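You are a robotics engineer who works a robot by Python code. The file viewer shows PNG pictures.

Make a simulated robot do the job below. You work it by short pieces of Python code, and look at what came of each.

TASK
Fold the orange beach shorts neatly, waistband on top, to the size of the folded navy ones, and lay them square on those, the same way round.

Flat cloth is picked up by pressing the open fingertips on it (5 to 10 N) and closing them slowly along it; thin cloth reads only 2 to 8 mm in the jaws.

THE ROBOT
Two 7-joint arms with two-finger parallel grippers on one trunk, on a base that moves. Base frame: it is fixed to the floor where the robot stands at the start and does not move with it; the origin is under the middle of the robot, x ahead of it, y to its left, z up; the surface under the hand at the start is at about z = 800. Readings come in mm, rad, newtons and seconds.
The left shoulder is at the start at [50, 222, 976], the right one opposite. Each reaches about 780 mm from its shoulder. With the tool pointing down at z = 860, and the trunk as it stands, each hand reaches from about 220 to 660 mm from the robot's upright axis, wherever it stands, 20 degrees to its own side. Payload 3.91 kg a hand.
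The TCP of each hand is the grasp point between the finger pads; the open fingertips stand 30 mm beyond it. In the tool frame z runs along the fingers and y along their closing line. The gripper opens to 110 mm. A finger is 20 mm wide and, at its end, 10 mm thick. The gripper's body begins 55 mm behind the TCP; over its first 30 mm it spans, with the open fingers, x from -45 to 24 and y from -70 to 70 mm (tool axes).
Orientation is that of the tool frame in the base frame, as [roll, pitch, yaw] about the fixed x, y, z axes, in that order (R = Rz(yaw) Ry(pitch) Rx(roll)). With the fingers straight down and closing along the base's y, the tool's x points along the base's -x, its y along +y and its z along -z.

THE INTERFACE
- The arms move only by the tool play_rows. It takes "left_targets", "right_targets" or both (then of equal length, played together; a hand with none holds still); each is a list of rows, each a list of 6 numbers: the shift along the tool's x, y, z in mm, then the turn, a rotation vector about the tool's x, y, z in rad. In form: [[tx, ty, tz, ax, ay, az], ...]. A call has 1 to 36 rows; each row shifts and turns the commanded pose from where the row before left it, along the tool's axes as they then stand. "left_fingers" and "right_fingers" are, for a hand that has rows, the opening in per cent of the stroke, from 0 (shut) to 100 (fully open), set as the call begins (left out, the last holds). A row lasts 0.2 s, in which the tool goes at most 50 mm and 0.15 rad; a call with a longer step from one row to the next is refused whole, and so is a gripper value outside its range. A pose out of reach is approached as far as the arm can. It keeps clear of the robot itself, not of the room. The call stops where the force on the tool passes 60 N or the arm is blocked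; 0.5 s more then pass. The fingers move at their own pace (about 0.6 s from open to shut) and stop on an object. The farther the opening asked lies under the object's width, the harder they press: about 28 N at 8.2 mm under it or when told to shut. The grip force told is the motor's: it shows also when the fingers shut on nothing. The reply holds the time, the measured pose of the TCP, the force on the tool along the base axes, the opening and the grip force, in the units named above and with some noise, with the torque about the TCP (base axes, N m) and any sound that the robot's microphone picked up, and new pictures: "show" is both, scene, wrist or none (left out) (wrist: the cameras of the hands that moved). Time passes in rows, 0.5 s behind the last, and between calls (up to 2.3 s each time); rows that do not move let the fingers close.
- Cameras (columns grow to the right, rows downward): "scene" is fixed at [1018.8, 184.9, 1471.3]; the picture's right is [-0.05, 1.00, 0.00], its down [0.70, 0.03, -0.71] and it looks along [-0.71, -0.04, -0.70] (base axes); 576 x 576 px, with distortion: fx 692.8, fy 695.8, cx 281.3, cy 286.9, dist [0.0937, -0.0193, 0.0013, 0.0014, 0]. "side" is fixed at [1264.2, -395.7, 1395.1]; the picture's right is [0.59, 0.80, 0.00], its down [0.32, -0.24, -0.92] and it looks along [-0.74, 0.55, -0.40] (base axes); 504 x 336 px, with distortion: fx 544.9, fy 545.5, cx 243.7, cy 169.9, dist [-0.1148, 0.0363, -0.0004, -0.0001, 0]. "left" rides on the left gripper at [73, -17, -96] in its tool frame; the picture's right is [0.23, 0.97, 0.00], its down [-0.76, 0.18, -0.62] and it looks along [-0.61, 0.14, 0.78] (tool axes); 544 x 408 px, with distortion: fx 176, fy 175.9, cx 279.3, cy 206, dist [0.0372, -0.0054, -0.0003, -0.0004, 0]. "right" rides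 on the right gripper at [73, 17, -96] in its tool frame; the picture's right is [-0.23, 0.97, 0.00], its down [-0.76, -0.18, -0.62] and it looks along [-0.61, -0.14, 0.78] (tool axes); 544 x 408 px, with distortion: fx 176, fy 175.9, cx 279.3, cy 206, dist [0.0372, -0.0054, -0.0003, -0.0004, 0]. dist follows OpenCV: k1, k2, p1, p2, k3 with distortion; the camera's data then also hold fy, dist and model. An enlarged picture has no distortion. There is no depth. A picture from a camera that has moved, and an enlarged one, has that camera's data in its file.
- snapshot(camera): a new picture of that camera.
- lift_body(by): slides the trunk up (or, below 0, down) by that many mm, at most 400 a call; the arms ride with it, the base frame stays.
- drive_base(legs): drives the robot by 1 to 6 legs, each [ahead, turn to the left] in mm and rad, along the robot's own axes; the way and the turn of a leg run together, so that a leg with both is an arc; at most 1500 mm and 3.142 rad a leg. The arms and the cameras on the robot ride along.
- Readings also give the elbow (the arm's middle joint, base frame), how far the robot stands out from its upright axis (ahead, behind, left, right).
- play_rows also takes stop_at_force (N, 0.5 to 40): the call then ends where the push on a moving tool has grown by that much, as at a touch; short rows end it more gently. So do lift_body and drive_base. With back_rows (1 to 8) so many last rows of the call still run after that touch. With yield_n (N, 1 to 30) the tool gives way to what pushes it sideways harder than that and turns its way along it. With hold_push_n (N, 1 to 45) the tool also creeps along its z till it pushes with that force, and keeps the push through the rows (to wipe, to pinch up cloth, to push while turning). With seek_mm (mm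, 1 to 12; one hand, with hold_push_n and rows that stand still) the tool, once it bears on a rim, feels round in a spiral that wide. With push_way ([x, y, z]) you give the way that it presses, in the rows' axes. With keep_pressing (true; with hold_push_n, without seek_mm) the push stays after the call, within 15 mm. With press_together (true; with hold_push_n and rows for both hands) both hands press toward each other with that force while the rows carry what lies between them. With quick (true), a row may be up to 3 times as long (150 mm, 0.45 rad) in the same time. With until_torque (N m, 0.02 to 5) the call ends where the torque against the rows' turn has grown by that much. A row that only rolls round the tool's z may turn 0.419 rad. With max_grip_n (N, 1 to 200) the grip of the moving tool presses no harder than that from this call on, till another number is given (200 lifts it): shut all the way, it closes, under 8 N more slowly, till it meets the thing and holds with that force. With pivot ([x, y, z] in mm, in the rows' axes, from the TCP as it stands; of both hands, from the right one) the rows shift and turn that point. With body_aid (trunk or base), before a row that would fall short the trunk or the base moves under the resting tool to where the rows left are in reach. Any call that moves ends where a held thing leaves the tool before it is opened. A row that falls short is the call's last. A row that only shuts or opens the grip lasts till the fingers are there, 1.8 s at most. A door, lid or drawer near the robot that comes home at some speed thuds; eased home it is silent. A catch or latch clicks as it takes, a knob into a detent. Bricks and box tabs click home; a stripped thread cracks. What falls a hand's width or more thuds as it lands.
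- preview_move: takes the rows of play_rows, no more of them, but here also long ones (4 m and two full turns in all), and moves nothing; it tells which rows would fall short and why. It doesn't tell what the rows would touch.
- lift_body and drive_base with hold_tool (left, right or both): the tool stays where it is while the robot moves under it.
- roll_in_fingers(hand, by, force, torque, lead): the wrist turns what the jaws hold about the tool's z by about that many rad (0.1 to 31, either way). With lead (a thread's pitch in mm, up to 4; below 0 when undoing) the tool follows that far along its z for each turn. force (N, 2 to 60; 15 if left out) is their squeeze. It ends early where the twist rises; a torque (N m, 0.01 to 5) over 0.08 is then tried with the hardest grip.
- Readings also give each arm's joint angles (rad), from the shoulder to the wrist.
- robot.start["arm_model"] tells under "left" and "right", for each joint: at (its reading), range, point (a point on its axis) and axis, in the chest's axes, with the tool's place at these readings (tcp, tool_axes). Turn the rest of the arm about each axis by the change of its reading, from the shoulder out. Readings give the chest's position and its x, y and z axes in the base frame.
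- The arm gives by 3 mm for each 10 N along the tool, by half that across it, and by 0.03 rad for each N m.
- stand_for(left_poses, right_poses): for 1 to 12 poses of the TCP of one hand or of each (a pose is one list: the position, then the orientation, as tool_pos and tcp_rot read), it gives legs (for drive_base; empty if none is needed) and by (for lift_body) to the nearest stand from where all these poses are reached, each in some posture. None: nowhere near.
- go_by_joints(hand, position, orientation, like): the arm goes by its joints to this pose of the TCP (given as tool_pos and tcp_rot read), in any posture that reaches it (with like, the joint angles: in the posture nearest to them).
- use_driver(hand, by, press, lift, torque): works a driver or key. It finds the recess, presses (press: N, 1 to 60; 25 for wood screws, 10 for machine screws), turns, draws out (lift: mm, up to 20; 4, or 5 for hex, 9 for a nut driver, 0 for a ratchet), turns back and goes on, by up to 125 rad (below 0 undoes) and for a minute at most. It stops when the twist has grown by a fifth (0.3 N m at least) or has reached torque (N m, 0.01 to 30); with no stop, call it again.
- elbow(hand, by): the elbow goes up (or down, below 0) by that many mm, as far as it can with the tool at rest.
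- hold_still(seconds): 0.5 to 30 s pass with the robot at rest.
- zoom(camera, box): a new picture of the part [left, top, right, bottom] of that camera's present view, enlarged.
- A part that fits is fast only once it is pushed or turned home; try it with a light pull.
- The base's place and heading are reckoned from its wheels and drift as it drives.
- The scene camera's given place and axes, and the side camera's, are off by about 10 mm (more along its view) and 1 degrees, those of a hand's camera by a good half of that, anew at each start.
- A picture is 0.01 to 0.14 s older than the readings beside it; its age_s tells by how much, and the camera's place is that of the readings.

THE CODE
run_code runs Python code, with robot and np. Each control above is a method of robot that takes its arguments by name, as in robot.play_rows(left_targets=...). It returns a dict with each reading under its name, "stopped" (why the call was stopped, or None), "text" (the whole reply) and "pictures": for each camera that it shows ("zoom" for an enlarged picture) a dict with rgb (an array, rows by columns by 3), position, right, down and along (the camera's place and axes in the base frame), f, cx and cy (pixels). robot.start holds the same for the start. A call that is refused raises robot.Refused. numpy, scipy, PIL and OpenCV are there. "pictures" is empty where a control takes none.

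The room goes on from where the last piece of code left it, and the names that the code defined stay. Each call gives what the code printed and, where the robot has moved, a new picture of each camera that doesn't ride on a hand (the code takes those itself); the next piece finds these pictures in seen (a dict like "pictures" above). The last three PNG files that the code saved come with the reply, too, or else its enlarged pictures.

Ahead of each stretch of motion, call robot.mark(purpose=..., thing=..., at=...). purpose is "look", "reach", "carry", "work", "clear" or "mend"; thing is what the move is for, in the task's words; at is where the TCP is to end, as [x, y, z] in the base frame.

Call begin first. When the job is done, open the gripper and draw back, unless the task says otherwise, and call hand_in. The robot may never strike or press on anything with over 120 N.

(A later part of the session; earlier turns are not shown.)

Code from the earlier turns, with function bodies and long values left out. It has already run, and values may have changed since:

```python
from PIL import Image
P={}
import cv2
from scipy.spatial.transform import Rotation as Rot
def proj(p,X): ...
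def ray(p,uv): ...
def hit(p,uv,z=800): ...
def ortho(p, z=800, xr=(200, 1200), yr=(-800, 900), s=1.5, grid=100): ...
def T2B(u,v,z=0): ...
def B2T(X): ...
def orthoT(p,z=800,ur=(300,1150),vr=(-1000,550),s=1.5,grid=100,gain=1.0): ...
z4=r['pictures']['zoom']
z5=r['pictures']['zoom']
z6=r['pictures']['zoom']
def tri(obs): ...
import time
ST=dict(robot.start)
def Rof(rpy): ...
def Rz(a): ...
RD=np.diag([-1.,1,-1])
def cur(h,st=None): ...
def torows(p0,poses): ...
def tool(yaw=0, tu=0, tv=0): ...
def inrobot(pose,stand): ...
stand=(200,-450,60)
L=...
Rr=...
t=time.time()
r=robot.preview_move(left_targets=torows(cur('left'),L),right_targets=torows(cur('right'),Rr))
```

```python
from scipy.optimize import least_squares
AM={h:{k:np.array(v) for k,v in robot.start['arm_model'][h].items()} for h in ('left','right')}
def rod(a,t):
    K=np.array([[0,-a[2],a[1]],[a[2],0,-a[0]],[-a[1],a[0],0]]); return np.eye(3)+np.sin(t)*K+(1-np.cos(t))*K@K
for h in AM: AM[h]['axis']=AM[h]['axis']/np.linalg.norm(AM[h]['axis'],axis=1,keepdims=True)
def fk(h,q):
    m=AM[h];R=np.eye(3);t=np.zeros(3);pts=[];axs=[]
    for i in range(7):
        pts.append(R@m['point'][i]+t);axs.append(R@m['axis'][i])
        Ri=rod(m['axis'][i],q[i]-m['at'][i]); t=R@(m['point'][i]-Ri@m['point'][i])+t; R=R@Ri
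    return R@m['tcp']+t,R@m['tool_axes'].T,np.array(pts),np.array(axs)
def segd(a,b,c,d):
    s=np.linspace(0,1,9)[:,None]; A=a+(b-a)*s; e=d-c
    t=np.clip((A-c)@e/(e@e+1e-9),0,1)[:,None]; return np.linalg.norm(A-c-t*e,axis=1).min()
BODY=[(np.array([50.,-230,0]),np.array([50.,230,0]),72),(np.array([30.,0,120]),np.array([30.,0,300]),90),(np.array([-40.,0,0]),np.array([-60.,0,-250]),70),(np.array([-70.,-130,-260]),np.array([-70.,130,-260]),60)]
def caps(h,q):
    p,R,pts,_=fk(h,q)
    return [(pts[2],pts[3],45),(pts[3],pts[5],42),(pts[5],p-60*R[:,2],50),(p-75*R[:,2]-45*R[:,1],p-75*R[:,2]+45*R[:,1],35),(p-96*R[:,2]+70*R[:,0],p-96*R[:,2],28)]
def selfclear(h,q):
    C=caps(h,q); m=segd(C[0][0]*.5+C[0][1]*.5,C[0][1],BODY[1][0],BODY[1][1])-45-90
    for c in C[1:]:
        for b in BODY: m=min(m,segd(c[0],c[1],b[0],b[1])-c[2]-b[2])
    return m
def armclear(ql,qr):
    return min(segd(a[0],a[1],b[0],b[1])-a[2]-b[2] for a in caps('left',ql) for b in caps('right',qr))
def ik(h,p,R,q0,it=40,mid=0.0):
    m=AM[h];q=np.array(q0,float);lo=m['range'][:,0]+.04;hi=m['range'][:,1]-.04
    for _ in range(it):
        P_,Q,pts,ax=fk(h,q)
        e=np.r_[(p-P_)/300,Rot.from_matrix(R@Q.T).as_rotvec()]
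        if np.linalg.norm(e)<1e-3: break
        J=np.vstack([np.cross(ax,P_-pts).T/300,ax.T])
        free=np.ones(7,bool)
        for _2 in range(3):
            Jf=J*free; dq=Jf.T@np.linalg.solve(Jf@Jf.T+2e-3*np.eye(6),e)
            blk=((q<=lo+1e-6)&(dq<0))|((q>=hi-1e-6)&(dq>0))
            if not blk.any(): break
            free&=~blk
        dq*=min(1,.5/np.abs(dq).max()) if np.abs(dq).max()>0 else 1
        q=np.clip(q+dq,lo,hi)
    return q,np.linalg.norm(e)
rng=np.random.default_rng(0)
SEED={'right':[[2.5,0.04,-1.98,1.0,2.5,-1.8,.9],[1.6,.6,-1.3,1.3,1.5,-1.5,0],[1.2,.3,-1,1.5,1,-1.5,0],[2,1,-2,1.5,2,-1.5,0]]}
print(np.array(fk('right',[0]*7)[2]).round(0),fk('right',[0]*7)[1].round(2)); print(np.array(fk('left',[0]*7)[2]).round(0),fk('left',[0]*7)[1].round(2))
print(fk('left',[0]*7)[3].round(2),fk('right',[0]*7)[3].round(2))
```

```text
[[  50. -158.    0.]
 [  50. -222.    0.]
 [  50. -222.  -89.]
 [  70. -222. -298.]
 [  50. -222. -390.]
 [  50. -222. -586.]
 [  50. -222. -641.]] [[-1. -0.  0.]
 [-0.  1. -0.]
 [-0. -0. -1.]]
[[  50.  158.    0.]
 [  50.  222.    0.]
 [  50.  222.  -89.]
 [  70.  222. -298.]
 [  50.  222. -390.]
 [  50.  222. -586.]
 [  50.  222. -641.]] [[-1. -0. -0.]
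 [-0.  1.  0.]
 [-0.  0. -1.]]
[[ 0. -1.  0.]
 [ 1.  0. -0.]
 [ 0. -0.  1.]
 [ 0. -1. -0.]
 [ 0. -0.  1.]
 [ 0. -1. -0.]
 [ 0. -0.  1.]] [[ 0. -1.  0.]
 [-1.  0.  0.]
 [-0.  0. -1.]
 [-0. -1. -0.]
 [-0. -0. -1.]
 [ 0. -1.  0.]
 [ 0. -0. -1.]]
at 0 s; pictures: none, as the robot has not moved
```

```python
LO=AM['left']['range'][:,0];HI=AM['left']['range'][:,1]
A0=np.array([20.,0,-298]);B0=np.array([-20.,0,-288])
_q4=np.linspace(0.14,2.6,400);_d=np.array([np.linalg.norm(A0+rod([0,-1,0],q)@B0) for q in _q4])
def aik(h,p,R,n=48):
    s=1 if h=='left' else -1; S=np.array([50.,222*s,0]); W=p-190*R[:,2]; d=W-S; D=np.linalg.norm(d)
    if D>_d[0]-3 or D<_d[-1]: return np.zeros((0,7)),np.zeros((0,3)),W
    q4=np.interp(-D,-_d,_q4); R4=rod([0,-1,0],q4); w0=A0+R4@B0; w0/=np.linalg.norm(w0); d/=D
    ax=np.cross(w0,d); R0=Rot.from_rotvec(ax/np.linalg.norm(ax)*np.arccos(np.clip(w0@d,-1,1)))
    Rs=Rot.from_rotvec(np.linspace(0,2*np.pi,n,endpoint=False)[:,None]*d)*R0
    E=S+Rs.apply(A0)
    e=Rs.as_euler('YXZ'); w=((Rs*Rot.from_matrix(R4)).inv()*Rot.from_matrix(R@RD.T)).as_euler('ZYZ')
    wrap=lambda a:(a+np.pi)%(2*np.pi)-np.pi
    out=[];Es=[]
    for b in (0,1):
        ee=e if b==0 else np.c_[e[:,0]+np.pi,np.pi-e[:,1],e[:,2]+np.pi]
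        for c in (0,1):
            ww=w if c==0 else np.c_[w[:,0]+np.pi,-w[:,1],w[:,2]+np.pi]
            q=wrap(np.c_[-ee[:,0],s*ee[:,1],s*ee[:,2],np.full(n,q4),s*ww[:,0],-ww[:,1],s*ww[:,2]])
            ok=((q>LO+.03)&(q<HI-.03)).all(1); out.append(q[ok]);Es.append(E[ok])
    return np.vstack(out),np.vstack(Es),W
q,E,W=aik('right',np.array([403.3,-4.2,137.5]),RD); print(len(q),fk('right',q[0])[:2],q[np.argmin(np.abs(q-AM['right']['at']).sum(1))].round(2))
def capsE(h,p,R,E):
    s=1 if h=='left' else -1; S=np.array([50.,222*s,0]); W=p-190*R[:,2]
    return [(S+(E-S)*.3,E,45),(E,W,42),(W,p-60*R[:,2],50),(p-75*R[:,2]-45*R[:,1],p-75*R[:,2]+45*R[:,1],35),(p-96*R[:,2]+70*R[:,0],p-96*R[:,2],28)]
def cands(h,pose,stand,zc,nmax=6,wneg=True):
    p,R=inrobot(pose,stand); p=p-[0,0,zc]
    q,E,W=aik(h,p,R,36)
    if wneg: k=q[:,5]<0; q=q[k];E=E[k]
    out=[]
    if len(q)==0: return out
    jm=np.minimum(q-LO,HI-q)[:,[0,1,2,4,5,6]].min(1)
    for i in np.argsort(-jm)[:14]:
        C=capsE(h,p,R,E[i]); m=min(segd(c[0],c[1],b[0],b[1])-c[2]-b[2] for c in C[1:] for b in BODY[:2])
        m=min(m,E[i][2]+zc-800-60-40)
        s=1 if h=='left' else -1
        reach=586-np.linalg.norm(W-[50,222*s,0])
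        out.append((min(m,jm[i]*250,reach*2),q[i],C))
    out.sort(key=lambda x:-x[0]); return out[:nmax]
def score(pl,pr,stand,zc):
    a=cands('left',pl,stand,zc); 
    if not a: return -999,None,None
    b=cands('right',pr,stand,zc)
    if not b: return -999,None,None
    best=(-999,None,None)
    for x in a:
        for y in b:
            if min(x[0],y[0])<=best[0]: continue
            c=min(segd(i[0],i[1],j[0],j[1])-i[2]-j[2] for i in x[2] for j in y[2])
            s=min(x[0],y[0],c)
            if s>best[0]: best=(s,x[1],y[1])
    return best
def umax(hd): return 380-np.interp(abs(hd),[0,30,60,90],[80,140,185,190])
t=time.time()
for zc in (1020,1120):
  print('zc',zc,' left=waist,right=hem; rows: heading; cols v')
  vs=list(range(-100,651,75)); print('      ',vs)
  for hd in (-15,-30,-45,-60,-75):
    o1=[];o2=[]
    for v in vs:
        st=(umax(hd),v,hd)
        o1.append(max(score(((935,-180,832),tool(0,tu)),((505,-290,832),tool(0)),st,zc)[0] for tu in (15,30)))
        o2.append(max(score(((935,180,840),tool(0,tu,-25)),((505,290,840),tool(0,0,-25)),st,zc)[0] for tu in (15,30)))
    print(hd,'start',np.round(o1).astype(int),'end',np.round(o2).astype(int))
print(time.time()-t)
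```

```text
14 (array([403.10228215,  -4.43914769, 137.14748341]), array([[-1.00000026e+00,  6.23519079e-05,  5.62876563e-05],
       [ 6.19156361e-05,  1.00000078e+00,  6.62780768e-05],
       [-5.69435283e-05,  6.60415933e-05, -1.00000068e+00]])) [ 2.5   0.05 -1.92  1.04  2.5  -1.84  0.95]
zc 1020  left=waist,right=hem; rows: heading; cols v
       [-100, -25, 50, 125, 200, 275, 350, 425, 500, 575, 650]
-15 start [  83 -999 -999 -999 -999 -999 -999 -999 -999 -999 -999] end [-999 -999 -999 -999 -999   17   47 -999 -999 -999 -999]
-30 start [ 133   71 -999 -999 -999 -999 -999 -999 -999 -999 -999] end [-999 -999 -999 -999 -999 -999   25   49 -999 -999 -999]
-45 start [ 115  148   60 -999 -999 -999 -999 -999 -999 -999 -999] end [-999 -999 -999 -999 -999 -999 -999   20   37 -999 -999]
-60 start [  26   55   74   36 -999 -999 -999 -999 -999 -999 -999] end [-999 -999 -999 -999 -999 -999 -999 -999 -999   13 -999]
-75 start [-999 -999 -999 -999 -999 -999 -999 -999 -999 -999 -999] end [-999 -999 -999 -999 -999 -999 -999 -999 -999 -999 -999]
zc 1120  left=waist,right=hem; rows: heading; cols v
       [-100, -25, 50, 125, 200, 275, 350, 425, 500, 575, 650]
-15 start [  58 -999 -999 -999 -999 -999 -999 -999 -999 -999 -999] end [-999 -999 -999 -999 -999   22   36 -999 -999 -999 -999]
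-30 start [ 123   45 -999 -999 -999 -999 -999 -999 -999 -999 -999] end [-999 -999 -999 -999 -999 -999   25   20 -999 -999 -999]
-45 start [ 113  120   34 -999 -999 -999 -999 -999 -999 -999 -999] end [-999 -999 -999 -999 -999 -999 -999   23    9 -999 -999]
-60 start [  26   53   69   11 -999 -999 -999 -999 -999 -999 -999] end [-999 -999 -999 -999 -999 -999 -999 -999 -999 -999 -999]
-75 start [-999 -999 -999 -999 -999 -999 -999 -999 -999 -999 -999] end [-999 -999 -999 -999 -999 -999 -999 -999 -999 -999 -999]
0.9459726810455322
at 0 s; pictures: none, as the robot has not moved
```

```python
def best_arm(h,pos,tilts,stand,zc):
    out=[]
    for (yaw,tu,tv) in tilts:
        for c in cands(h,(pos,tool(yaw,tu,tv)),stand,zc,nmax=3): out.append(c+((yaw,tu,tv),))
    out.sort(key=lambda x:-x[0]); return out[:10]
def score2(pl,tl,pr,tr,stand,zc):
    a=best_arm('left',pl,tl,stand,zc)
    if not a: return (-99,)
    b=best_arm('right',pr,tr,stand,zc)
    if not b: return (-99,)
    best=(-99,)
    for x in a:
        for y in b:
            if min(x[0],y[0])<=best[0]: continue
            c=min(segd(i[0],i[1],j[0],j[1])-i[2]-j[2] for i in x[2] for j in y[2])
            s=min(x[0],y[0],c)
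            if s>best[0]: best=(s,x[3],y[3])
    return best
def tl(mag,dirs): return [(d,m*np.cos(np.radians(d)),m*np.sin(np.radians(d))) for d in dirs for m in mag]
t=time.time()
vs=list(range(-50,501,50))
for pull in (0,90):
 for zc in (1020,1120,1220):
  print('pull',pull,'zc',zc, vs)
  for hd in (0,-20,-40,-60,-80):
    o1=[];o2=[]
    for v in vs:
        st=(umax(hd)+pull,v,hd)
        o1.append(score2((930,-180,832),tl([15,35],[0,-30,-60]),(505,-285,832),tl([0,30],[0,-45]),st,zc)[0])
        o2.append(score2((930,180,840),[(0,0,-20),(0,20,-20),(0,35,-10)],(505,285,840),[(0,0,0),(0,30,0),(0,45,0),(0,30,20)],st,zc)[0])
    print('%3d'%hd,'S',' '.join('%3d'%x for x in o1),'| E',' '.join('%3d'%x for x in o2))
print(time.time()-t)
```

```text
pull 0 zc 1020 [-50, 0, 50, 100, 150, 200, 250, 300, 350, 400, 450, 500]
  0 S -99 -99 -99 -99 -99 -99 -99 -99 -99 -99 -99 -99 | E -99 -99 -99 -99  19  19  19  19 -99 -99 -99 -99
-20 S 117  64   4 -99 -99 -99 -99 -99 -99 -99 -99 -99 | E -99 -99 -99 -99 -99  10  32  46  60   9 -99 -99
-40 S 141 141 106  44 -99 -99 -99 -99 -99 -99 -99 -99 | E -99 -99 -99 -99 -99 -99  -8  23  54  90  48 -99
-60 S 110 130 138 139  80  14 -99 -99 -99 -99 -99 -99 | E -99 -99 -99 -99 -99 -99 -99   5  47  79 106  84
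-80 S  19  32  38  36  24 -99 -99 -99 -99 -99 -99 -99 | E -99 -99 -99 -99 -99 -99 -99 -99 -99 -99  22  44
pull 0 zc 1120 [-50, 0, 50, 100, 150, 200, 250, 300, 350, 400, 450, 500]
  0 S -99 -99 -99 -99 -99 -99 -99 -99 -99 -99 -99 -99 | E -99 -99 -99  18  38  56  57  13 -99 -99 -99 -99
-20 S  87  35 -99 -99 -99 -99 -99 -99 -99 -99 -99 -99 | E -99 -99 -99 -99  21  30  59  84  44 -99 -99 -99
-40 S 158 129  75  15 -99 -99 -99 -99 -99 -99 -99 -99 | E -99 -99 -99 -99 -99  23  45  68  93  84  21 -99
-60 S 111 131 146 108  50 -99 -99 -99 -99 -99 -99 -99 | E -99 -99 -99 -99 -99 -99 -99  28  57  84 106  56
-80 S  23  32  35  30  11 -99 -99 -99 -99 -99 -99 -99 | E -99 -99 -99 -99 -99 -99 -99 -99 -24  18  36  52
pull 0 zc 1220 [-50, 0, 50, 100, 150, 200, 250, 300, 350, 400, 450, 500]
  0 S -99 -99 -99 -99 -99 -99 -99 -99 -99 -99 -99 -99 | E -99 -99  22  59  76  43 -99 -99 -99 -99 -99 -99
-20 S  22 -99 -99 -99 -99 -99 -99 -99 -99 -99 -99 -99 | E -99 -99 -99  27  62  89  81  35 -99 -99 -99 -99
-40 S 105  62  11 -99 -99 -99 -99 -99 -99 -99 -99 -99 | E -99 -99 -99 -99  20  52  78 110  74  21 -99 -99
-60 S 112 126  90  42 -99 -99 -99 -99 -99 -99 -99 -99 | E -99 -99 -99 -99 -99 -99  27  45  68  89  52 -99
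-80 S  22  24  20 -99 -99 -99 -99 -99 -99 -99 -99 -99 | E -99 -99 -99 -99 -99   9  16  23  31  40  48  55
pull 90 zc 1020 [-50, 0, 50, 100, 150, 200, 250, 300, 350, 400, 450, 500]
  0 S -99 -99 -99 -99 -99 -99 -99 -99 -99 -99 -99 -99 | E -99 -99 -99 -99 -83 -40 -40 -99 -99 -99 -99 -99
-20 S -99 -99 -99  66 -99 -99 -99 -99 -99 -99 -99 -99 | E -99 -99 -99 -99 -99 -46 -38 -21  -3 -99 -99 -99
-40 S 113 143 146 140 105  32 -99 -99 -99 -99 -99 -99 | E -99 -99 -99 -99 -19 -45 -67 -16  15  43  70  96
-60 S 109 138 149 149 140 138  71 -99 -99 -99 -99 -99 | E -99 -99 -99 -10 -18 -29 -62 -37   4  46  89 127
-80 S  83 105 111 114 113 100  80  41 -99 -99 -99 -99 | E  -7  -5   5   0 -21  -3 -39 -95 -20  23  57  97
pull 90 zc 1120 [-50, 0, 50, 100, 150, 200, 250, 300, 350, 400, 450, 500]
  0 S -99 -99 -99 -99 -99 -99 -99 -99 -99 -99 -99 -99 | E -99 -99 -99   7  24  39  39  30 -99 -99 -99 -99
-20 S -99 -99 101  37 -99 -99 -99 -99 -99 -99 -99 -99 | E -99 -99 -99   8  27  35  29  25  26  40 -99 -99
-40 S 143 158 157 142  74   4 -99 -99 -99 -99 -99 -99 | E -99 -99 -99  11  30  36  26  24  42  69  98  68
-60 S 126 165 175 172 174 110  41 -99 -99 -99 -99 -99 | E -99 -99   8  26  35  37  28  27  54  87 123 161
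-80 S  91 104 112 115 108  91  70  15 -99 -99 -99 -99 | E  25  43  46  48  44  44  39  24  37  68  87 106
pull 90 zc 1220 [-50, 0, 50, 100, 150, 200, 250, 300, 350, 400, 450, 500]
  0 S  65   8 -99 -99 -99 -99 -99 -99 -99 -99 -99 -99 | E -99 -99  22  50  78  83  97  68   8 -99 -99 -99
-20 S 128 102  40 -99 -99 -99 -99 -99 -99 -99 -99 -99 | E -99 -99  13  47  63  80  93 105 109  44 -99 -99
-40 S 159 172 137  73  10 -99 -99 -99 -99 -99 -99 -99 | E -99 -99 -99  36  54  73  96 116 127 140  77   9
-60 S 164 166 179 169 108  43 -99 -99 -99 -99 -99 -99 | E -99 -99 -99  31  53  62  68  87 112 138 162 112
-80 S 101 106 106 101  88  66  25 -99 -99 -99 -99 -99 | E -99  35  57  70  77  77  75  66  73  89 104 117
8.689372301101685
at 0 s; pictures: none, as the robot has not moved
```

```python
TH=np.radians(22.6)
def poseB(pos,R):
    return [float(x) for x in np.r_[T2B(*pos),Rot.from_matrix(Rz(TH)@R).as_euler('xyz')]]
def simlegs(legs,st=None):
    x,y,h=(st or ST)['robot x, y, heading']
    for a,t in legs:
        if abs(t)<1e-6: x+=a*np.cos(h);y+=a*np.sin(h)
        else: x+=a/t*(np.sin(h+t)-np.sin(h));y+=a/t*(np.cos(h)-np.cos(h+t))
        h+=t
    p=B2T([x,y,0]); return round(p[0]),round(p[1]),round(np.degrees(h-TH))
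for u in (750,800,850,900,950,1000):
    t=time.time()
    r=robot.stand_for(left_poses=[poseB((u,180,832),tool(0))],right_poses=[poseB((u,0,832),tool(0))])
    print(u,r['text'][:300], simlegs(r['legs']) if r.get('legs') is not None else None, round(time.time()-t,1))
```

```text
750 legs: [[0.0, 0.785], [318.2, 0.0], [0.0, -0.524]]
by: -100.0 (293, 119, -8) 0.2
800 legs: [[0.0, 0.785], [318.2, 0.0], [0.0, -0.524]]
by: -100.0 (293, 119, -8) 0.1
850 legs: None
by: None None 0.1
900 legs: None
by: None None 0.1
950 legs: None
by: None None 0.1
1000 legs: None
by: None None 0.1
at 0 s; pictures: scene, side
```

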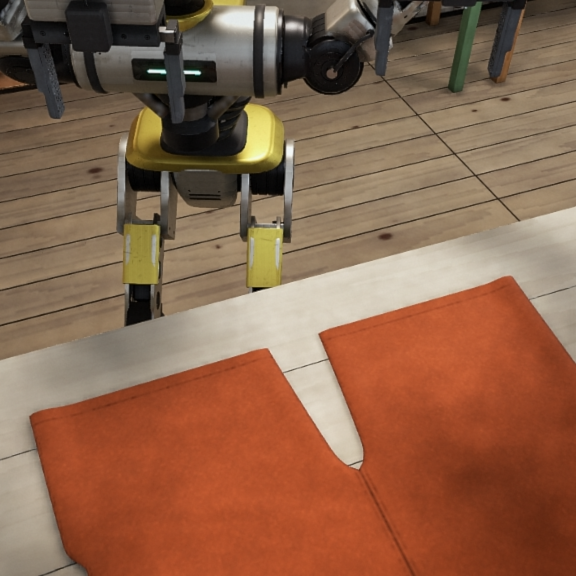

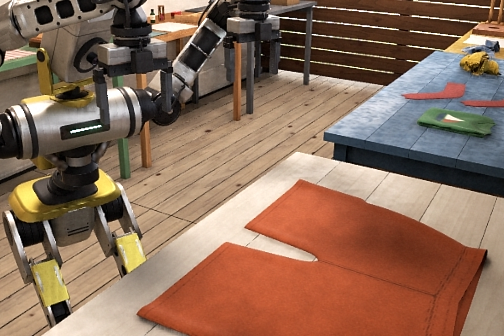

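```python
res=set()
for v in range(-800,401,100):
  for u in (800,840,880,920):
    for kw in (dict(left_poses=[poseB((u,v,832),tool(0))]),dict(right_poses=[poseB((u,v,832),tool(0))]),dict(right_poses=[poseB((u,v,1150),tool(0))]),dict(left_poses=[poseB((u,v,1150),tool(0))])):
        r=robot.stand_for(**kw)
        if r.get('legs') is not None: res.add(simlegs(r['legs'])+(r['by'],))
for x in sorted(res,key=lambda x:(x[2],x[0])): print(x,end=' ')
```

```text
(171, -562, -83, 200.0) (178, -158, -83, 200.0) (189, -325, -83, 200.0) (195, 79, -83, 200.0) (200, -492, -83, 200.0) (200, -492, -83, 0.0) (247, -186, -83, -100.0) (264, 50, -83, -100.0) (269, -521, -83, -100.0) (154, 177, -53, 200.0) (160, -394, -53, 200.0) (166, 10, -53, 200.0) (171, -562, -53, 200.0) (178, -158, -53, 200.0) (178, -158, -53, 0.0) (247, -186, -53, -100.0) (258, -354, -53, -100.0) (264, 50, -53, -100.0) (269, -521, -53, -100.0) (189, -325, -38, 200.0) (195, 79, -38, 200.0) (195, 79, -38, 0.0) (258, -354, -38, -100.0) (264, 50, -38, -100.0) (269, -521, -38, -100.0) (276, -117, -38, -100.0) (195, 79, -23, 0.0) (206, -89, -23, 0.0) (218, -256, -23, 0.0) (218, -256, -23, 200.0) (264, 50, -23, -100.0) (269, -521, -23, -100.0) (276, -117, -23, -100.0) (287, -285, -23, -100.0) (247, -186, 7, 0.0) (276, -117, 7, -100.0) (287, -285, 7, -100.0) (293, 119, 7, -100.0) (298, -452, 7, -100.0) (171, -562, 37, 200.0) (178, -158, 37, 200.0) (189, -325, 37, 200.0) (195, 79, 37, 200.0) (195, 79, 37, 0.0) (224, 148, 37, -100.0) (235, -19, 37, -100.0) (247, -186, 37, -100.0) (258, -354, 37, -100.0) (264, 50, 37, -100.0) (269, -521, 37, -100.0) (276, -117, 37, -100.0) (154, 177, 67, 0.0) (154, 177, 67, 200.0) (166, 10, 67, 200.0) (171, -562, 67, 200.0) (178, -158, 67, 200.0) (189, -325, 67, 200.0) (224, 148, 67, -100.0)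 (235, -19, 67, -100.0) (247, -186, 67, -100.0) (258, -354, 67, -100.0) (264, 50, 67, -100.0)
at 0 s; pictures: scene, side
```

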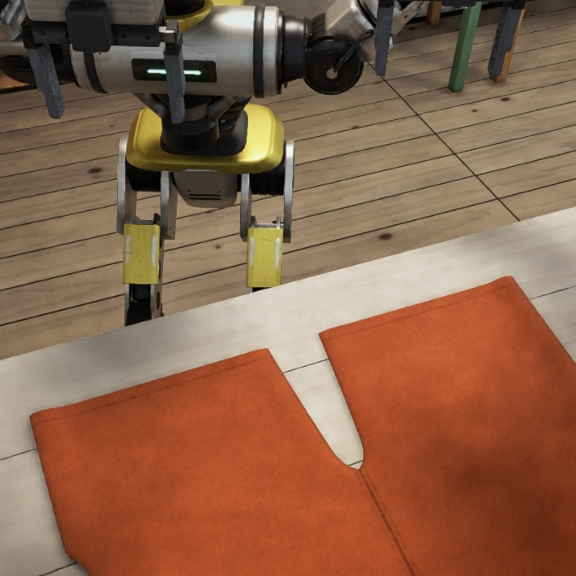

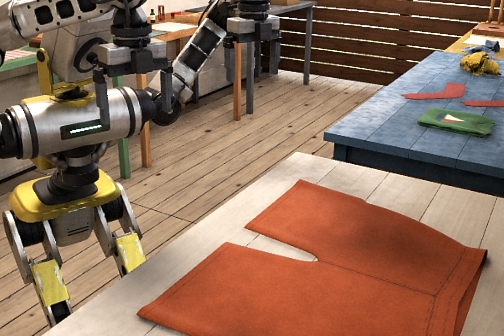

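```python
res2=set()
for z in (1000,1250,1350,1450,600,700):
 for v in range(-600,401,100):
  for u in range(560,900,35):
    for kw in (dict(left_poses=[poseB((u,v+150,z),tool(0))],right_poses=[poseB((u,v-150,z),tool(0))]),):
        r=robot.stand_for(**kw)
        if r.get('legs') is not None: res2.add(simlegs(r['legs'])+(r['by'],))
allr=res|res2
for by in sorted({x[3] for x in allr}):
    print(by,{h:max(x[0] for x in allr if x[3]==by and x[2]==h) for h in sorted({x[2] for x in allr if x[3]==by})})
```

```text
-100.0 {-83: 269, -53: 269, -38: 276, -23: 287, -8: 298, 7: 298, 37: 276, 67: 264}
0.0 {-83: 200, -53: 178, -38: 195, -23: 218, -8: 247, 7: 247, 37: 195, 67: 154}
100.0 {-23: 218, -8: 247, 7: 224}
200.0 {-83: 200, -53: 178, -38: 195, -23: 218, -8: 247, 7: 247, 37: 195, 67: 189}
at 0 s; pictures: scene, side
```

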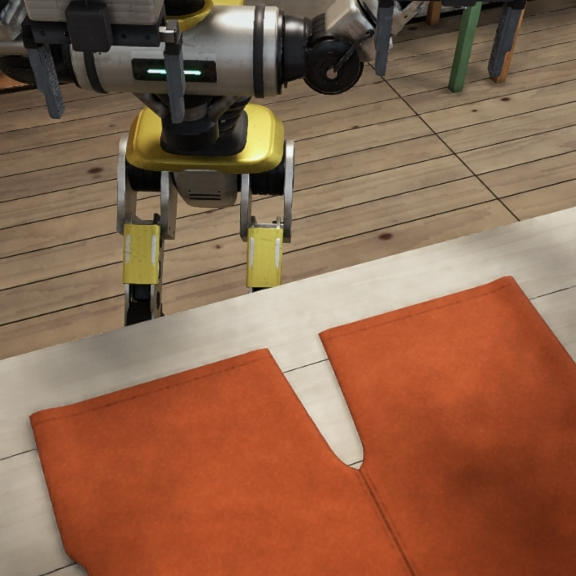

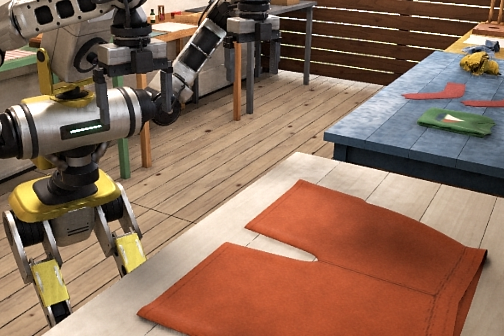

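```python
def umax(hd): 
    a=np.radians(abs(hd)); return 378-(105*np.cos(a)+165*np.sin(a))
vs=list(range(-50,451,50))
for pull in (0,90):
 for zc in (1040,1120,1200):
  print('pull',pull,'zc',zc, vs)
  for hd in (10,0,-15,-30,-45,-60,-75,-90):
    o1=[];o2=[]
    for v in vs:
        st=(umax(hd)+pull,v,hd)
        o1.append(score2((930,-180,832),tl([15,30],[0,-30,-60]),(505,-285,832),tl([0,25],[0,-45]),st,zc)[0])
        o2.append(score2((930,180,840),[(0,0,-20),(0,20,-20),(0,30,0),(0,40,0)],(505,285,840),[(0,0,0),(0,25,0),(0,40,0),(0,25,15)],st,zc)[0])
    print('%3d'%hd,'S',' '.join('%3d'%x for x in o1),'| E',' '.join('%3d'%x for x in o2))
```

```text
pull 0 zc 1040 [-50, 0, 50, 100, 150, 200, 250, 300, 350, 400, 450]
 10 S -99 -99 -99 -99 -99 -99 -99 -99 -99 -99 -99 | E -99 -99 -31  -9 -99 -99 -99 -99 -99 -99 -99
  0 S -99 -99 -99 -99 -99 -99 -99 -99 -99 -99 -99 | E -99 -99 -99 -13   6  26  32 -99 -99 -99 -99
-15 S   4 -99 -99 -99 -99 -99 -99 -99 -99 -99 -99 | E -99 -99 -99 -99  -4  31  46  30 -99 -99 -99
-30 S  70  21 -99 -99 -99 -99 -99 -99 -99 -99 -99 | E -99 -99 -99 -99 -99   5  29  54  43 -99 -99
-45 S 146 102  51 -99 -99 -99 -99 -99 -99 -99 -99 | E -99 -99 -99 -99 -99 -99 -99  44  79  70   5
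-60 S  94 115 130  90  31 -99 -99 -99 -99 -99 -99 | E -99 -99 -99 -99 -99 -99 -99 -99  24  55  83
-75 S  31  45  52  53  44  16 -99 -99 -99 -99 -99 | E -99 -99 -99 -99 -99 -99 -99 -99 -99 -99  32
-90 S -99 -99 -99 -99 -99 -99 -99 -99 -99 -99 -99 | E -99 -99  14   1   7 -99 -99 -99 -99 -99 -99
pull 0 zc 1120 [-50, 0, 50, 100, 150, 200, 250, 300, 350, 400, 450]
 10 S -99 -99 -99 -99 -99 -99 -99 -99 -99 -99 -99 | E -99 -99  -7 -99 -99 -99 -99 -99 -99 -99 -99
  0 S -99 -99 -99 -99 -99 -99 -99 -99 -99 -99 -99 | E -99 -99 -99  28  31  31   8 -99 -99 -99 -99
-15 S -99 -99 -99 -99 -99 -99 -99 -99 -99 -99 -99 | E -99 -99 -99 -99  33  47  56   4 -99 -99 -99
-30 S  46 -99 -99 -99 -99 -99 -99 -99 -99 -99 -99 | E -99 -99 -99 -99 -99  32  64  72  17 -99 -99
-45 S 120  78  28 -99 -99 -99 -99 -99 -99 -99 -99 | E -99 -99 -99 -99 -99 -99  20  55  90  43 -99
-60 S  95 114 116  65   8 -99 -99 -99 -99 -99 -99 | E -99 -99 -99 -99 -99 -99 -99 -15  33  60  79
-75 S  33  44  49  47  34 -99 -99 -99 -99 -99 -99 | E -99 -99 -99 -99 -99 -99 -99 -99 -99  21  42
-90 S -99 -99 -99 -99 -99 -99 -99 -99 -99 -99 -99 | E -99  15  25  28  24  17  -5 -99 -99 -99  13
pull 0 zc 1200 [-50, 0, 50, 100, 150, 200, 250, 300, 350, 400, 450]
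 10 S -99 -99 -99 -99 -99 -99 -99 -99 -99 -99 -99 | E -99 -99 -99 -99 -99 -99 -99 -99 -99 -99 -99
  0 S -99 -99 -99 -99 -99 -99 -99 -99 -99 -99 -99 | E -99 -99   8  48  44   6 -99 -99 -99 -99 -99
-15 S -99 -99 -99 -99 -99 -99 -99 -99 -99 -99 -99 | E -99 -99 -99  12  52  50   7 -99 -99 -99 -99
-30 S -99 -99 -99 -99 -99 -99 -99 -99 -99 -99 -99 | E -99 -99 -99 -99   9  47  69  22 -99 -99 -99
-45 S  72  31 -99 -99 -99 -99 -99 -99 -99 -99 -99 | E -99 -99 -99 -99 -99 -99  33  66  50 -99 -99
-60 S  93 108  68  19 -99 -99 -99 -99 -99 -99 -99 | E -99 -99 -99 -99 -99 -99 -99  27  49  70  29
-75 S  32  39  39  31 -99 -99 -99 -99 -99 -99 -99 | E -99 -99 -99 -99 -99 -99 -99  13  25  39  52
-90 S -99 -99 -99 -99 -99 -99 -99 -99 -99 -99 -99 | E -99 -99  18  26  28  27  25  23  22  24  26
pull 90 zc 1040 [-50, 0, 50, 100, 150, 200, 250, 300, 350, 400, 450]
 10 S -99 -99 -99 -99 -99 -99 -99 -99 -99 -99 -99 | E -99 -99 -99  -9  18   9   0 -99 -99 -99 -99
  0 S -99 -99 -99 -99 -99 -99 -99 -99 -99 -99 -99 | E -99 -99 -99 -99 -99 -29 -29 -99 -99 -99 -99
-15 S -99 -99 -99 -99 -99 -99 -99 -99 -99 -99 -99 | E -99 -99 -99 -99 -99 -18  -5   7  20 -99 -99
-30 S 119 139 107  39 -99 -99 -99 -99 -99 -99 -99 | E -99 -99 -99 -99 -99 -65  -6  18  43  65  49
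-45 S 153 155 155 131  61 -99 -99 -99 -99 -99 -99 | E -99 -99 -99 -99 -99 -99 -49   0  35  70 106
-60 S 110 153 160 150 148  95  25 -99 -99 -99 -99 | E -99 -99 -99 -99 -99 -99 -99 -34   6  48  91
-75 S  95 116 128 131 132 121 101  48 -99 -99 -99 | E -99   5   8  -5 -14  -2 -42 -99 -20  26  73
-90 S  54  66  70  67  56  35   7 -99 -99 -99 -99 | E  11  11  12  11   2  -1 -21 -57 -65  -4  43
pull 90 zc 1120 [-50, 0, 50, 100, 150, 200, 250, 300, 350, 400, 450]
 10 S -99 -99 -99 -99 -99 -99 -99 -99 -99 -99 -99 | E -99 -99 -99  10  31  37   7 -99 -99 -99 -99
  0 S -99 -99 -99 -99 -99 -99 -99 -99 -99 -99 -99 | E -99 -99 -99 -42   6  15  15  15 -99 -99 -99
-15 S -99 -99  10 -99 -99 -99 -99 -99 -99 -99 -99 | E -99 -99 -99 -99  -5  14  24  35  45  20 -99
-30 S 145 144  82  15 -99 -99 -99 -99 -99 -99 -99 | E -99 -99 -99 -99 -20  13  23  44  65  88  29
-45 S 160 168 170 106  37 -99 -99 -99 -99 -99 -99 | E -99 -99 -99 -99 -99   8  12  29  57  90 117
-60 S 135 167 178 178 140  71 -99 -99 -99 -99 -99 | E -99 -99 -99 -99  18  23  14  17  46  80 117
-75 S  99 115 125 129 127 114  93  27 -99 -99 -99 | E -99  19  36  44  39  38  24  12  27  62  90
-90 S  62  69  70  64  50  29 -99 -99 -99 -99 -99 | E  45  48  45  43  46  48  37  16  13  38  56
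pull 90 zc 1200 [-50, 0, 50, 100, 150, 200, 250, 300, 350, 400, 450]
 10 S -99 -99 -99 -99 -99 -99 -99 -99 -99 -99 -99 | E -99 -99  21  53  60  31 -99 -99 -99 -99 -99
  0 S -99 -99 -99 -99 -99 -99 -99 -99 -99 -99 -99 | E -99 -99 -99  33  54  71  86  40 -99 -99 -99
-15 S  82  27 -99 -99 -99 -99 -99 -99 -99 -99 -99 | E -99 -99 -99  23  46  71  80  90  36 -99 -99
-30 S 146  94  35 -99 -99 -99 -99 -99 -99 -99 -99 | E -99 -99 -99 -99  32  60  84  93 101  47 -99
-45 S 167 173 119  58 -99 -99 -99 -99 -99 -99 -99 | E -99 -99 -99 -99  24  41  66  91 114 129  72
-60 S 150 170 176 153  91  24 -99 -99 -99 -99 -99 | E -99 -99 -99  12  32  43  47  66  95 117 139
-75 S 105 116 122 122 114  93  53 -99 -99 -99 -99 | E -99  12  35  49  59  63  58  52  64  86 106
-90 S  69  70  66  56  35  11 -99 -99 -99 -99 -99 | E  63  83  91  86  83  83  84  61  59  72  85
at 0 s; pictures: none, as the robot has not moved
```

```python
BODY=[(np.array([50.,-230,0]),np.array([50.,230,0]),72),(np.array([30.,0,120]),np.array([30.,0,300]),90),(np.array([-40.,0,0]),np.array([-50.,0,-250]),80),(np.array([-60.,-110,-270]),np.array([-60.,110,-270]),65),(np.array([-50.,115,-280]),np.array([60.,115,-480]),55),(np.array([-50.,-115,-280]),np.array([60.,-115,-480]),55)]
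def cands(h,pose,stand,zc,nmax=6,wneg=True):
    p,R=inrobot(pose,stand); p=p-[0,0,zc]
    q,E,W=aik(h,p,R,48)
    k=(q[:,5]<0)&(q[:,1]<1.5); q=q[k];E=E[k]
    out=[]
    if len(q)==0: return out
    jm=np.minimum(q-LO,HI-q)[:,[0,1,2,4,5,6]].min(1)
    for i in np.argsort(-jm)[:12]:
        C=capsE(h,p,R,E[i]); m=min(segd(c[0],c[1],b[0],b[1])-c[2]-b[2] for c in C[1:] for b in BODY)
        m=min(m,E[i][2]+zc-800-60-40)
        s=1 if h=='left' else -1
        reach=586-np.linalg.norm(W-[50,222*s,0])
        out.append((min(m,jm[i]*250,reach*2),q[i],C))
    out.sort(key=lambda x:-x[0]); return out[:nmax]
vs=list(range(100,351,25))
print('START',vs)
for zc in (1050,1120):
  for hd in (-50,-60,-70,-80):
    o=[score2((842,-182,832),[(0,20,0),(0,30,0),(-30,22,-13),(-30,26,-15)],(417,-287,832),[(0,0,0),(0,15,0)],(umax(hd),v,hd),zc) for v in vs]
    print(zc,hd,round(umax(hd)),' '.join('%3d'%x[0] for x in o))
print('END',vs)
for zc in (1120,1170,1220):
  for hd in (0,-10,-20,-30,-40):
   for u0 in (180,215,250):
    if u0>umax(hd)+3: continue
    o=[score2((842,182,840),[(0,20,-10),(0,30,-10),(0,30,0)],(417,287,840),[(0,0,0),(0,15,0)],(u0,v,hd),zc) for v in vs]
    print(zc,hd,u0,' '.join('%3d'%x[0] for x in o))
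```

```text
START [100, 125, 150, 175, 200, 225, 250, 275, 300, 325, 350]
1050 -50 184 153 123  88  52  14 -99 -99 -99 -99 -99 -99
1050 -60 183 157 153 155 123  87  49  11 -99 -99 -99 -99
1050 -70 187 130 131 130 128 122  92  56  18 -99 -99 -99
1050 -80 197  81  79  74  67  55  30 -99 -99 -99 -99 -99
1120 -50 184 133 100  65  30 -99 -99 -99 -99 -99 -99 -99
1120 -60 183 178 168 135 100  64  27 -99 -99 -99 -99 -99
1120 -70 187 128 128 126 122 109  74  38 -99 -99 -99 -99
1120 -80 197  78  75  69  60  46  13 -99 -99 -99 -99 -99
END [100, 125, 150, 175, 200, 225, 250, 275, 300, 325, 350]
1120 0 180 -99   9  19  28  31  12 -99 -99 -99 -99 -99
1120 0 215 -99  20  31  42  51  54  52  28 -99 -99 -99
1120 0 250 -99  10  25  25  25  25  25  25  25  20 -99
1120 -10 180 -99 -99  10  31  51  60  67  44  19 -99 -99
1120 -10 215 -99 -99 -99  26  39  42  46  50  53  49  20
1120 -20 180 -99 -99 -99 -99  17  37  58  69  76  70  42
1120 -20 215 -99 -99 -99 -99  16  26  33  40  48  55  62
1120 -30 180 -99 -99 -99 -99 -99   4  24  45  63  74  85
1120 -40 180 -99 -99 -99 -99 -99 -99  -2  12  31  51  69
1170 0 180  11  26  35  23   6 -99 -99 -99 -99 -99 -99
1170 0 215 -99  27  45  53  58  48  26   3 -99 -99 -99
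1170 0 250 -99  21  40  57  60  50  42  38  34 -99 -99
1170 -10 180 -99 -99  17  37  58  63  42  19 -99 -99 -99
1170 -10 215 -99 -99  16  36  55  71  74  72  51  24 -99
1170 -20 180 -99 -99 -99  12  30  48  65  82  70  44  16
1170 -20 215 -99 -99 -99  15  28  46  66  70  72  78  69
1170 -30 180 -99 -99 -99 -99   9  28  45  59  72  88  92
1170 -40 180 -99 -99 -99 -99 -99   8  24  40  56  66  76
1220 0 180  13  17   4 -99 -99 -99 -99 -99 -99 -99 -99
1220 0 215  12  33  54  51  33  14 -99 -99 -99 -99 -99
1220 0 250   9  30  45  43  46  54  47  26 -99 -99 -99
1220 -10 180 -99 -99  26  47  47  28   8 -99 -99 -99 -99
1220 -10 215 -99   8  28  45  59  66  65  42  17 -99 -99
1220 -20 180 -99 -99 -99  22  42  52  72  59  36  10 -99
1220 -20 215 -99 -99  10  19  39  49  60  74  76  63  35
1220 -30 180 -99 -99 -99 -99  21  31  42  60  77  83  57
1220 -40 180 -99 -99 -99 -99 -99  14  24  39  56  75  95
at 0 s; pictures: none, as the robot has not moved
```

```python
def upd(r):
    for k,v in r.items():
        if k not in ('pictures',): ST[k]=v
    return r
def curT(h):
    p,R=cur(h); return B2T(p),Rz(-TH)@R
def interp(p0,ways,step=40,rstep=0.12,n=None):
    # ways: list of (pos,R) in table axes; returns dense poses
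    out=[];p,R=p0
    for i,(q,Q) in enumerate(ways):
        q=np.array(q,float); rv=Rot.from_matrix(R.T@Q).as_rotvec()
        k=n[i] if n else nsteps((p,R),(q,Q),step,rstep)
        for j in range(1,k+1): out.append((p+(q-p)*j/k,R@Rot.from_rotvec(rv*j/k).as_matrix()))
        p,R=q,Q
    return out
def nsteps(a,b,step=40,rstep=.12):
    return max(1,int(np.ceil(max(np.linalg.norm(np.array(b[0],float)-a[0])/step,np.linalg.norm(Rot.from_matrix(a[1].T@b[1]).as_rotvec())/rstep))))
def mkrows(L=None,R=None,step=40,rstep=.12):
    W={h:w for h,w in (('left',L),('right',R)) if w is not None}
    m=len(next(iter(W.values()))); n=[]
    for i in range(m): n.append(max(nsteps(curT(h) if i==0 else (np.array(w[i-1][0],float),w[i-1][1]),w[i],step,rstep) for h,w in W.items()))
    return {h+'_targets':torows(curT(h),interp(curT(h),w,n=n)) for h,w in W.items()}
def rep(r=None):
    if r is not None: print('stopped:',r.get('stopped'),'| clock',ST.get('clock'))
    for h in ('left','right'):
        p,R=curT(h); z=R[:,2]
        print(h,p.round(1),'lean u,v',np.degrees(np.arcsin(z[:2])).round(1),'y-axis',R[:,1].round(2),'F',ST[h+'_force'],'w',ST[h+'_width'],'g',ST[h+'_grip_force'],'q',ST[h+'_joint angles'])
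    print('base',simlegs([]),'chest z',ST['chest position'][2])
def go(L=None,R=None,step=40,rstep=.12,**kw):
    r=upd(robot.play_rows(**mkrows(L,R,step,rstep),**kw)); rep(r); return r
def pv(L=None,R=None,step=100,rstep=.3):
    print(robot.preview_move(**mkrows(L,R,step,rstep))['text'])
def mark(purpose,thing,at): robot.mark(purpose=purpose,thing=thing,at=[float(x) for x in T2B(*at)])
def snap(*cams):
    return {c:robot.snapshot(camera=c)['pictures'][c] for c in cams}
def zoom(c,box): return robot.zoom(camera=c,box=[int(b) for b in box])['pictures']['zoom']
def save(name,*ims,ax=1,k=1):
    ims=[i['rgb'] if isinstance(i,dict) else i for i in ims]
    if k!=1: ims=[cv2.resize(i,None,fx=k,fy=k,interpolation=cv2.INTER_CUBIC) for i in ims]
    if ax==1:
        H=max(i.shape[0] for i in ims); im=np.hstack([np.pad(i,((0,H-i.shape[0]),(0,0),(0,0))) for i in ims])
    else:
        W=max(i.shape[1] for i in ims); im=np.vstack([np.pad(i,((0,0),(0,W-i.shape[1]),(0,0))) for i in ims])
    Image.fromarray(im).save(name)
L=[((517,175,865),tool())];R=[((520,-175,865),tool())]
pv(L+[((517,175,830),tool()),((427,175,830),tool())],R+[((520,-175,830),tool()),((430,-175,830),tool())])
mark('reach','orange beach shorts (leg hems)',(517,175,833))
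r=go(L,R,step=45,show='wrist')
P1=dict(r['pictures']); P1.update(snap('scene','side'))
save('a.png',P1['left'],P1['right'])
save('b.png',orthoT(P1['left'],ur=(300,700),vr=(-400,400),s=.8,grid=50),orthoT(P1['right'],ur=(300,700),vr=(-400,400),s=.8,grid=50),ax=0)
```

```text
every row is in reach
stopped: None | clock 2.0
left [517.  174.8 865. ] lean u,v [ 0.1 -0. ] y-axis [-0.  1. -0.] F [-0.5, -0.5, -1.4] w 109.9 g 0.0 q [-0.445, 2.25, 0.297, 1.81, 2.131, -1.229, 0.792]
right [ 519.4 -174.2  865. ] lean u,v [-0.3 -0.1] y-axis [-0.01  1.   -0.  ] F [1.1, -0.3, 0.4] w 109.9 g 0.0 q [1.901, -0.204, -2.075, 0.651, 2.217, -1.517, 0.351]
base (-1, -2, -23) chest z 976.4
at 2 s; pictures: scene, side, a.png, b.png
```

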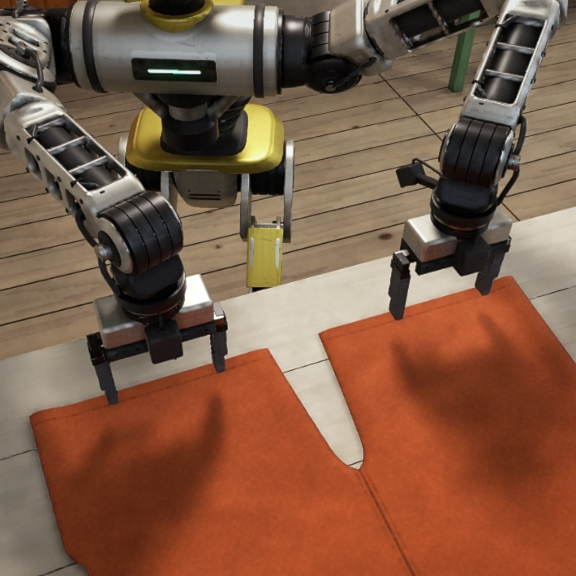

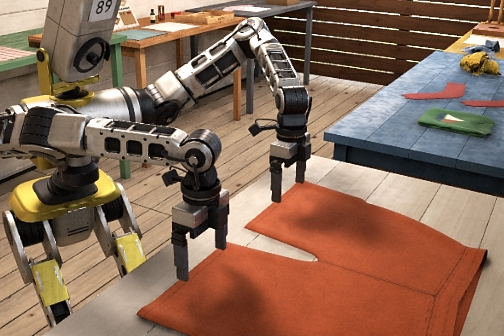

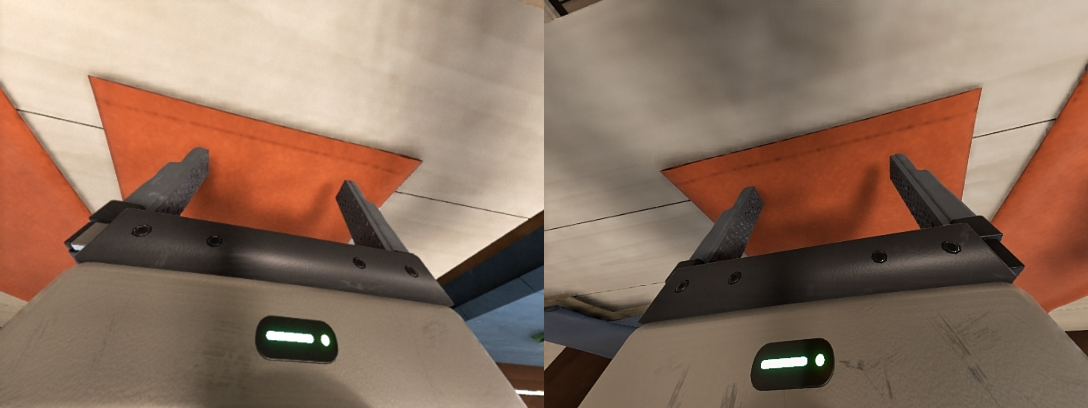

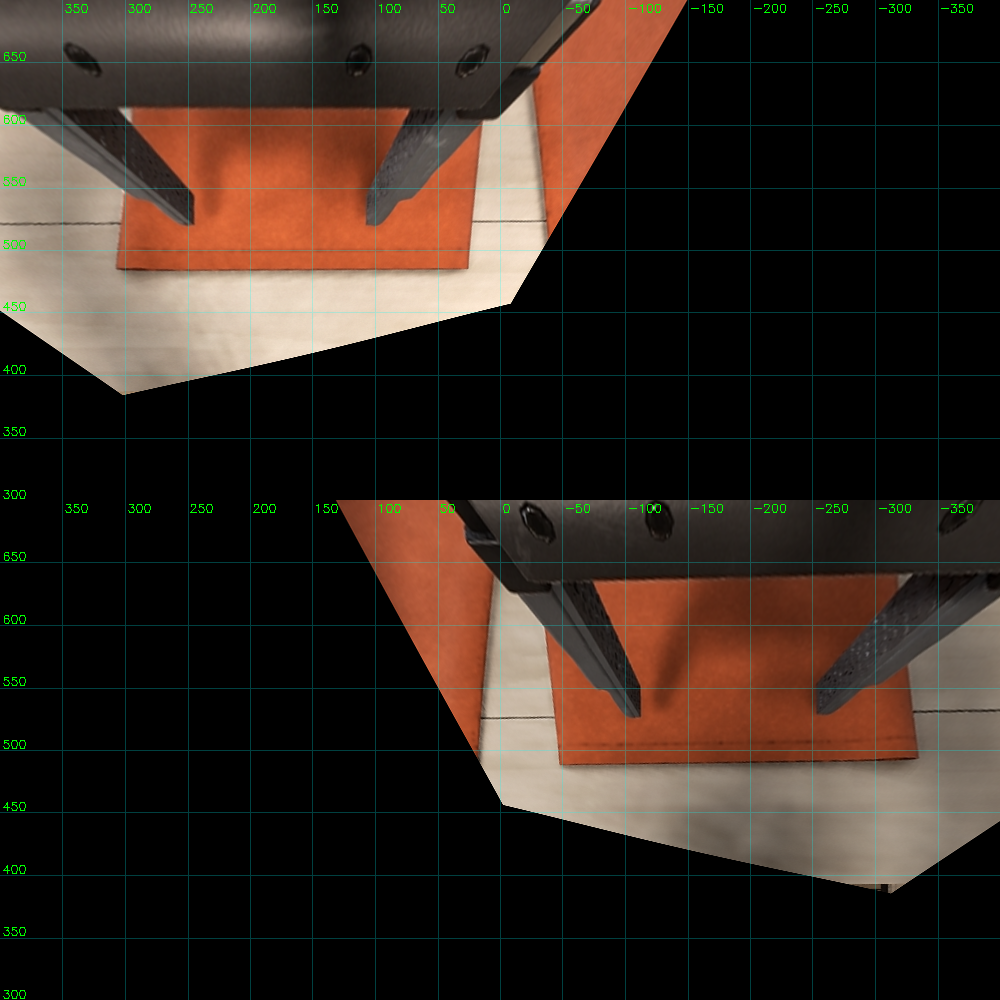

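```python
CAL=[]
def calshot(boxes):
    d={'L':cur('left'),'R':cur('right'),'wl':ST['left_width'],'wr':ST['right_width'],'z':[zoom(c,b) for c,b in boxes],'boxes':boxes}
    CAL.append(d); return d
d=calshot([('scene',(80,290,260,470)),('scene',(360,200,540,380)),('side',(150,160,330,290))])
r=go([((517,175,846),tool())],[((520,-175,846),tool())],step=20)
Z=[[0]*6]
r=upd(robot.play_rows(left_targets=Z*5,right_targets=Z*5,hold_push_n=4,show='wrist')); rep(r)
print(r['text'])
P2=dict(r['pictures']); P2.update(snap('scene','side'))
d=calshot([('scene',(80,290,260,470)),('scene',(360,200,540,380)),('side',(150,160,330,290))])
save('a.png',*d['z'])
save('b.png',P2['left'],P2['right'])
```

```text
stopped: None | clock 2.7
left [516.4 175.2 845.5] lean u,v [ 0.2 -0.1] y-axis [-0.  1. -0.] F [0.3, -1.4, 1.0] w 109.9 g 0.0 q [-0.478, 2.239, 0.284, 1.829, 2.101, -1.18, 0.806]
right [ 520.1 -175.5  846. ] lean u,v [0.4 0.1] y-axis [0. 1. 0.] F [1.1, -0.1, 0.2] w 109.9 g 0.1 q [1.878, -0.18, -2.079, 0.705, 2.194, -1.459, 0.382]
base (-1, -2, -23) chest z 976.4
stopped: None | clock 4.2
left [516.5 175.2 842.4] lean u,v [ 0.1 -0.1] y-axis [-0.  1. -0.] F [0.7, -0.3, 0.6] w 109.9 g 0.1 q [-0.485, 2.239, 0.284, 1.831, 2.096, -1.171, 0.808]
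right [ 520.1 -175.2  837.7] lean u,v [0.4 0.2] y-axis [0. 1. 0.] F [0.5, -0.6, -0.5] w 109.9 g 0.0 q [1.864, -0.176, -2.079, 0.716, 2.185, -1.443, 0.389]
base (-1, -2, -23) chest z 976.3
clock: 4.2
left_tool_pos: [409.5, 360.2, 842.4]
left_tcp_rot: [-3.14, 0.002, -2.745]
left_force: [0.7, -0.3, 0.6]
left_mean force: [0.68, -0.88, 0.98]
left_ft_torque: [0.01, 0.15, 0.21]
left_width: 109.9
left_grip_force: 0.1
left_joint angles: [-0.485, 2.239, 0.284, 1.831, 2.096, -1.171, 0.808]
left_elbow: [155.1, 452.0, 1134.0]
right_tool_pos: [547.5, 38.1, 837.7]
right_tcp_rot: [3.138, 0.007, -2.752]
right_force: [0.5, -0.6, -0.5]
right_mean force: [1.21, -0.01, -0.07]
right_ft_torque: [0.02, 0.08, 0.14]
right_width: 109.9
right_grip_force: 0.0
right_joint angles: [1.864, -0.176, -2.079, 0.716, 2.185, -1.443, 0.389]
right_elbow: [330.0, -153.0, 1051.0]
left joints allow a turn about the tool's z of: [3.84, -2.443]
right joints allow a turn about the tool's z of: [2.618, -3.316]
trunk travel left (down, up): [-218.0, 264.0]
robot x, y, heading: [-0.5, -2.2, -0.001]
stands out: [600.0, 290.0, 520.0, 290.0]
chest position: [0.0, -0.0, 976.3]
chest axes: [[1.0, 0.0, 0.0], [0.0, 1.0, 0.0], [0.0, 0.0, 1.0]]
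at 4 s; pictures: scene, side, a.png, b.png
```

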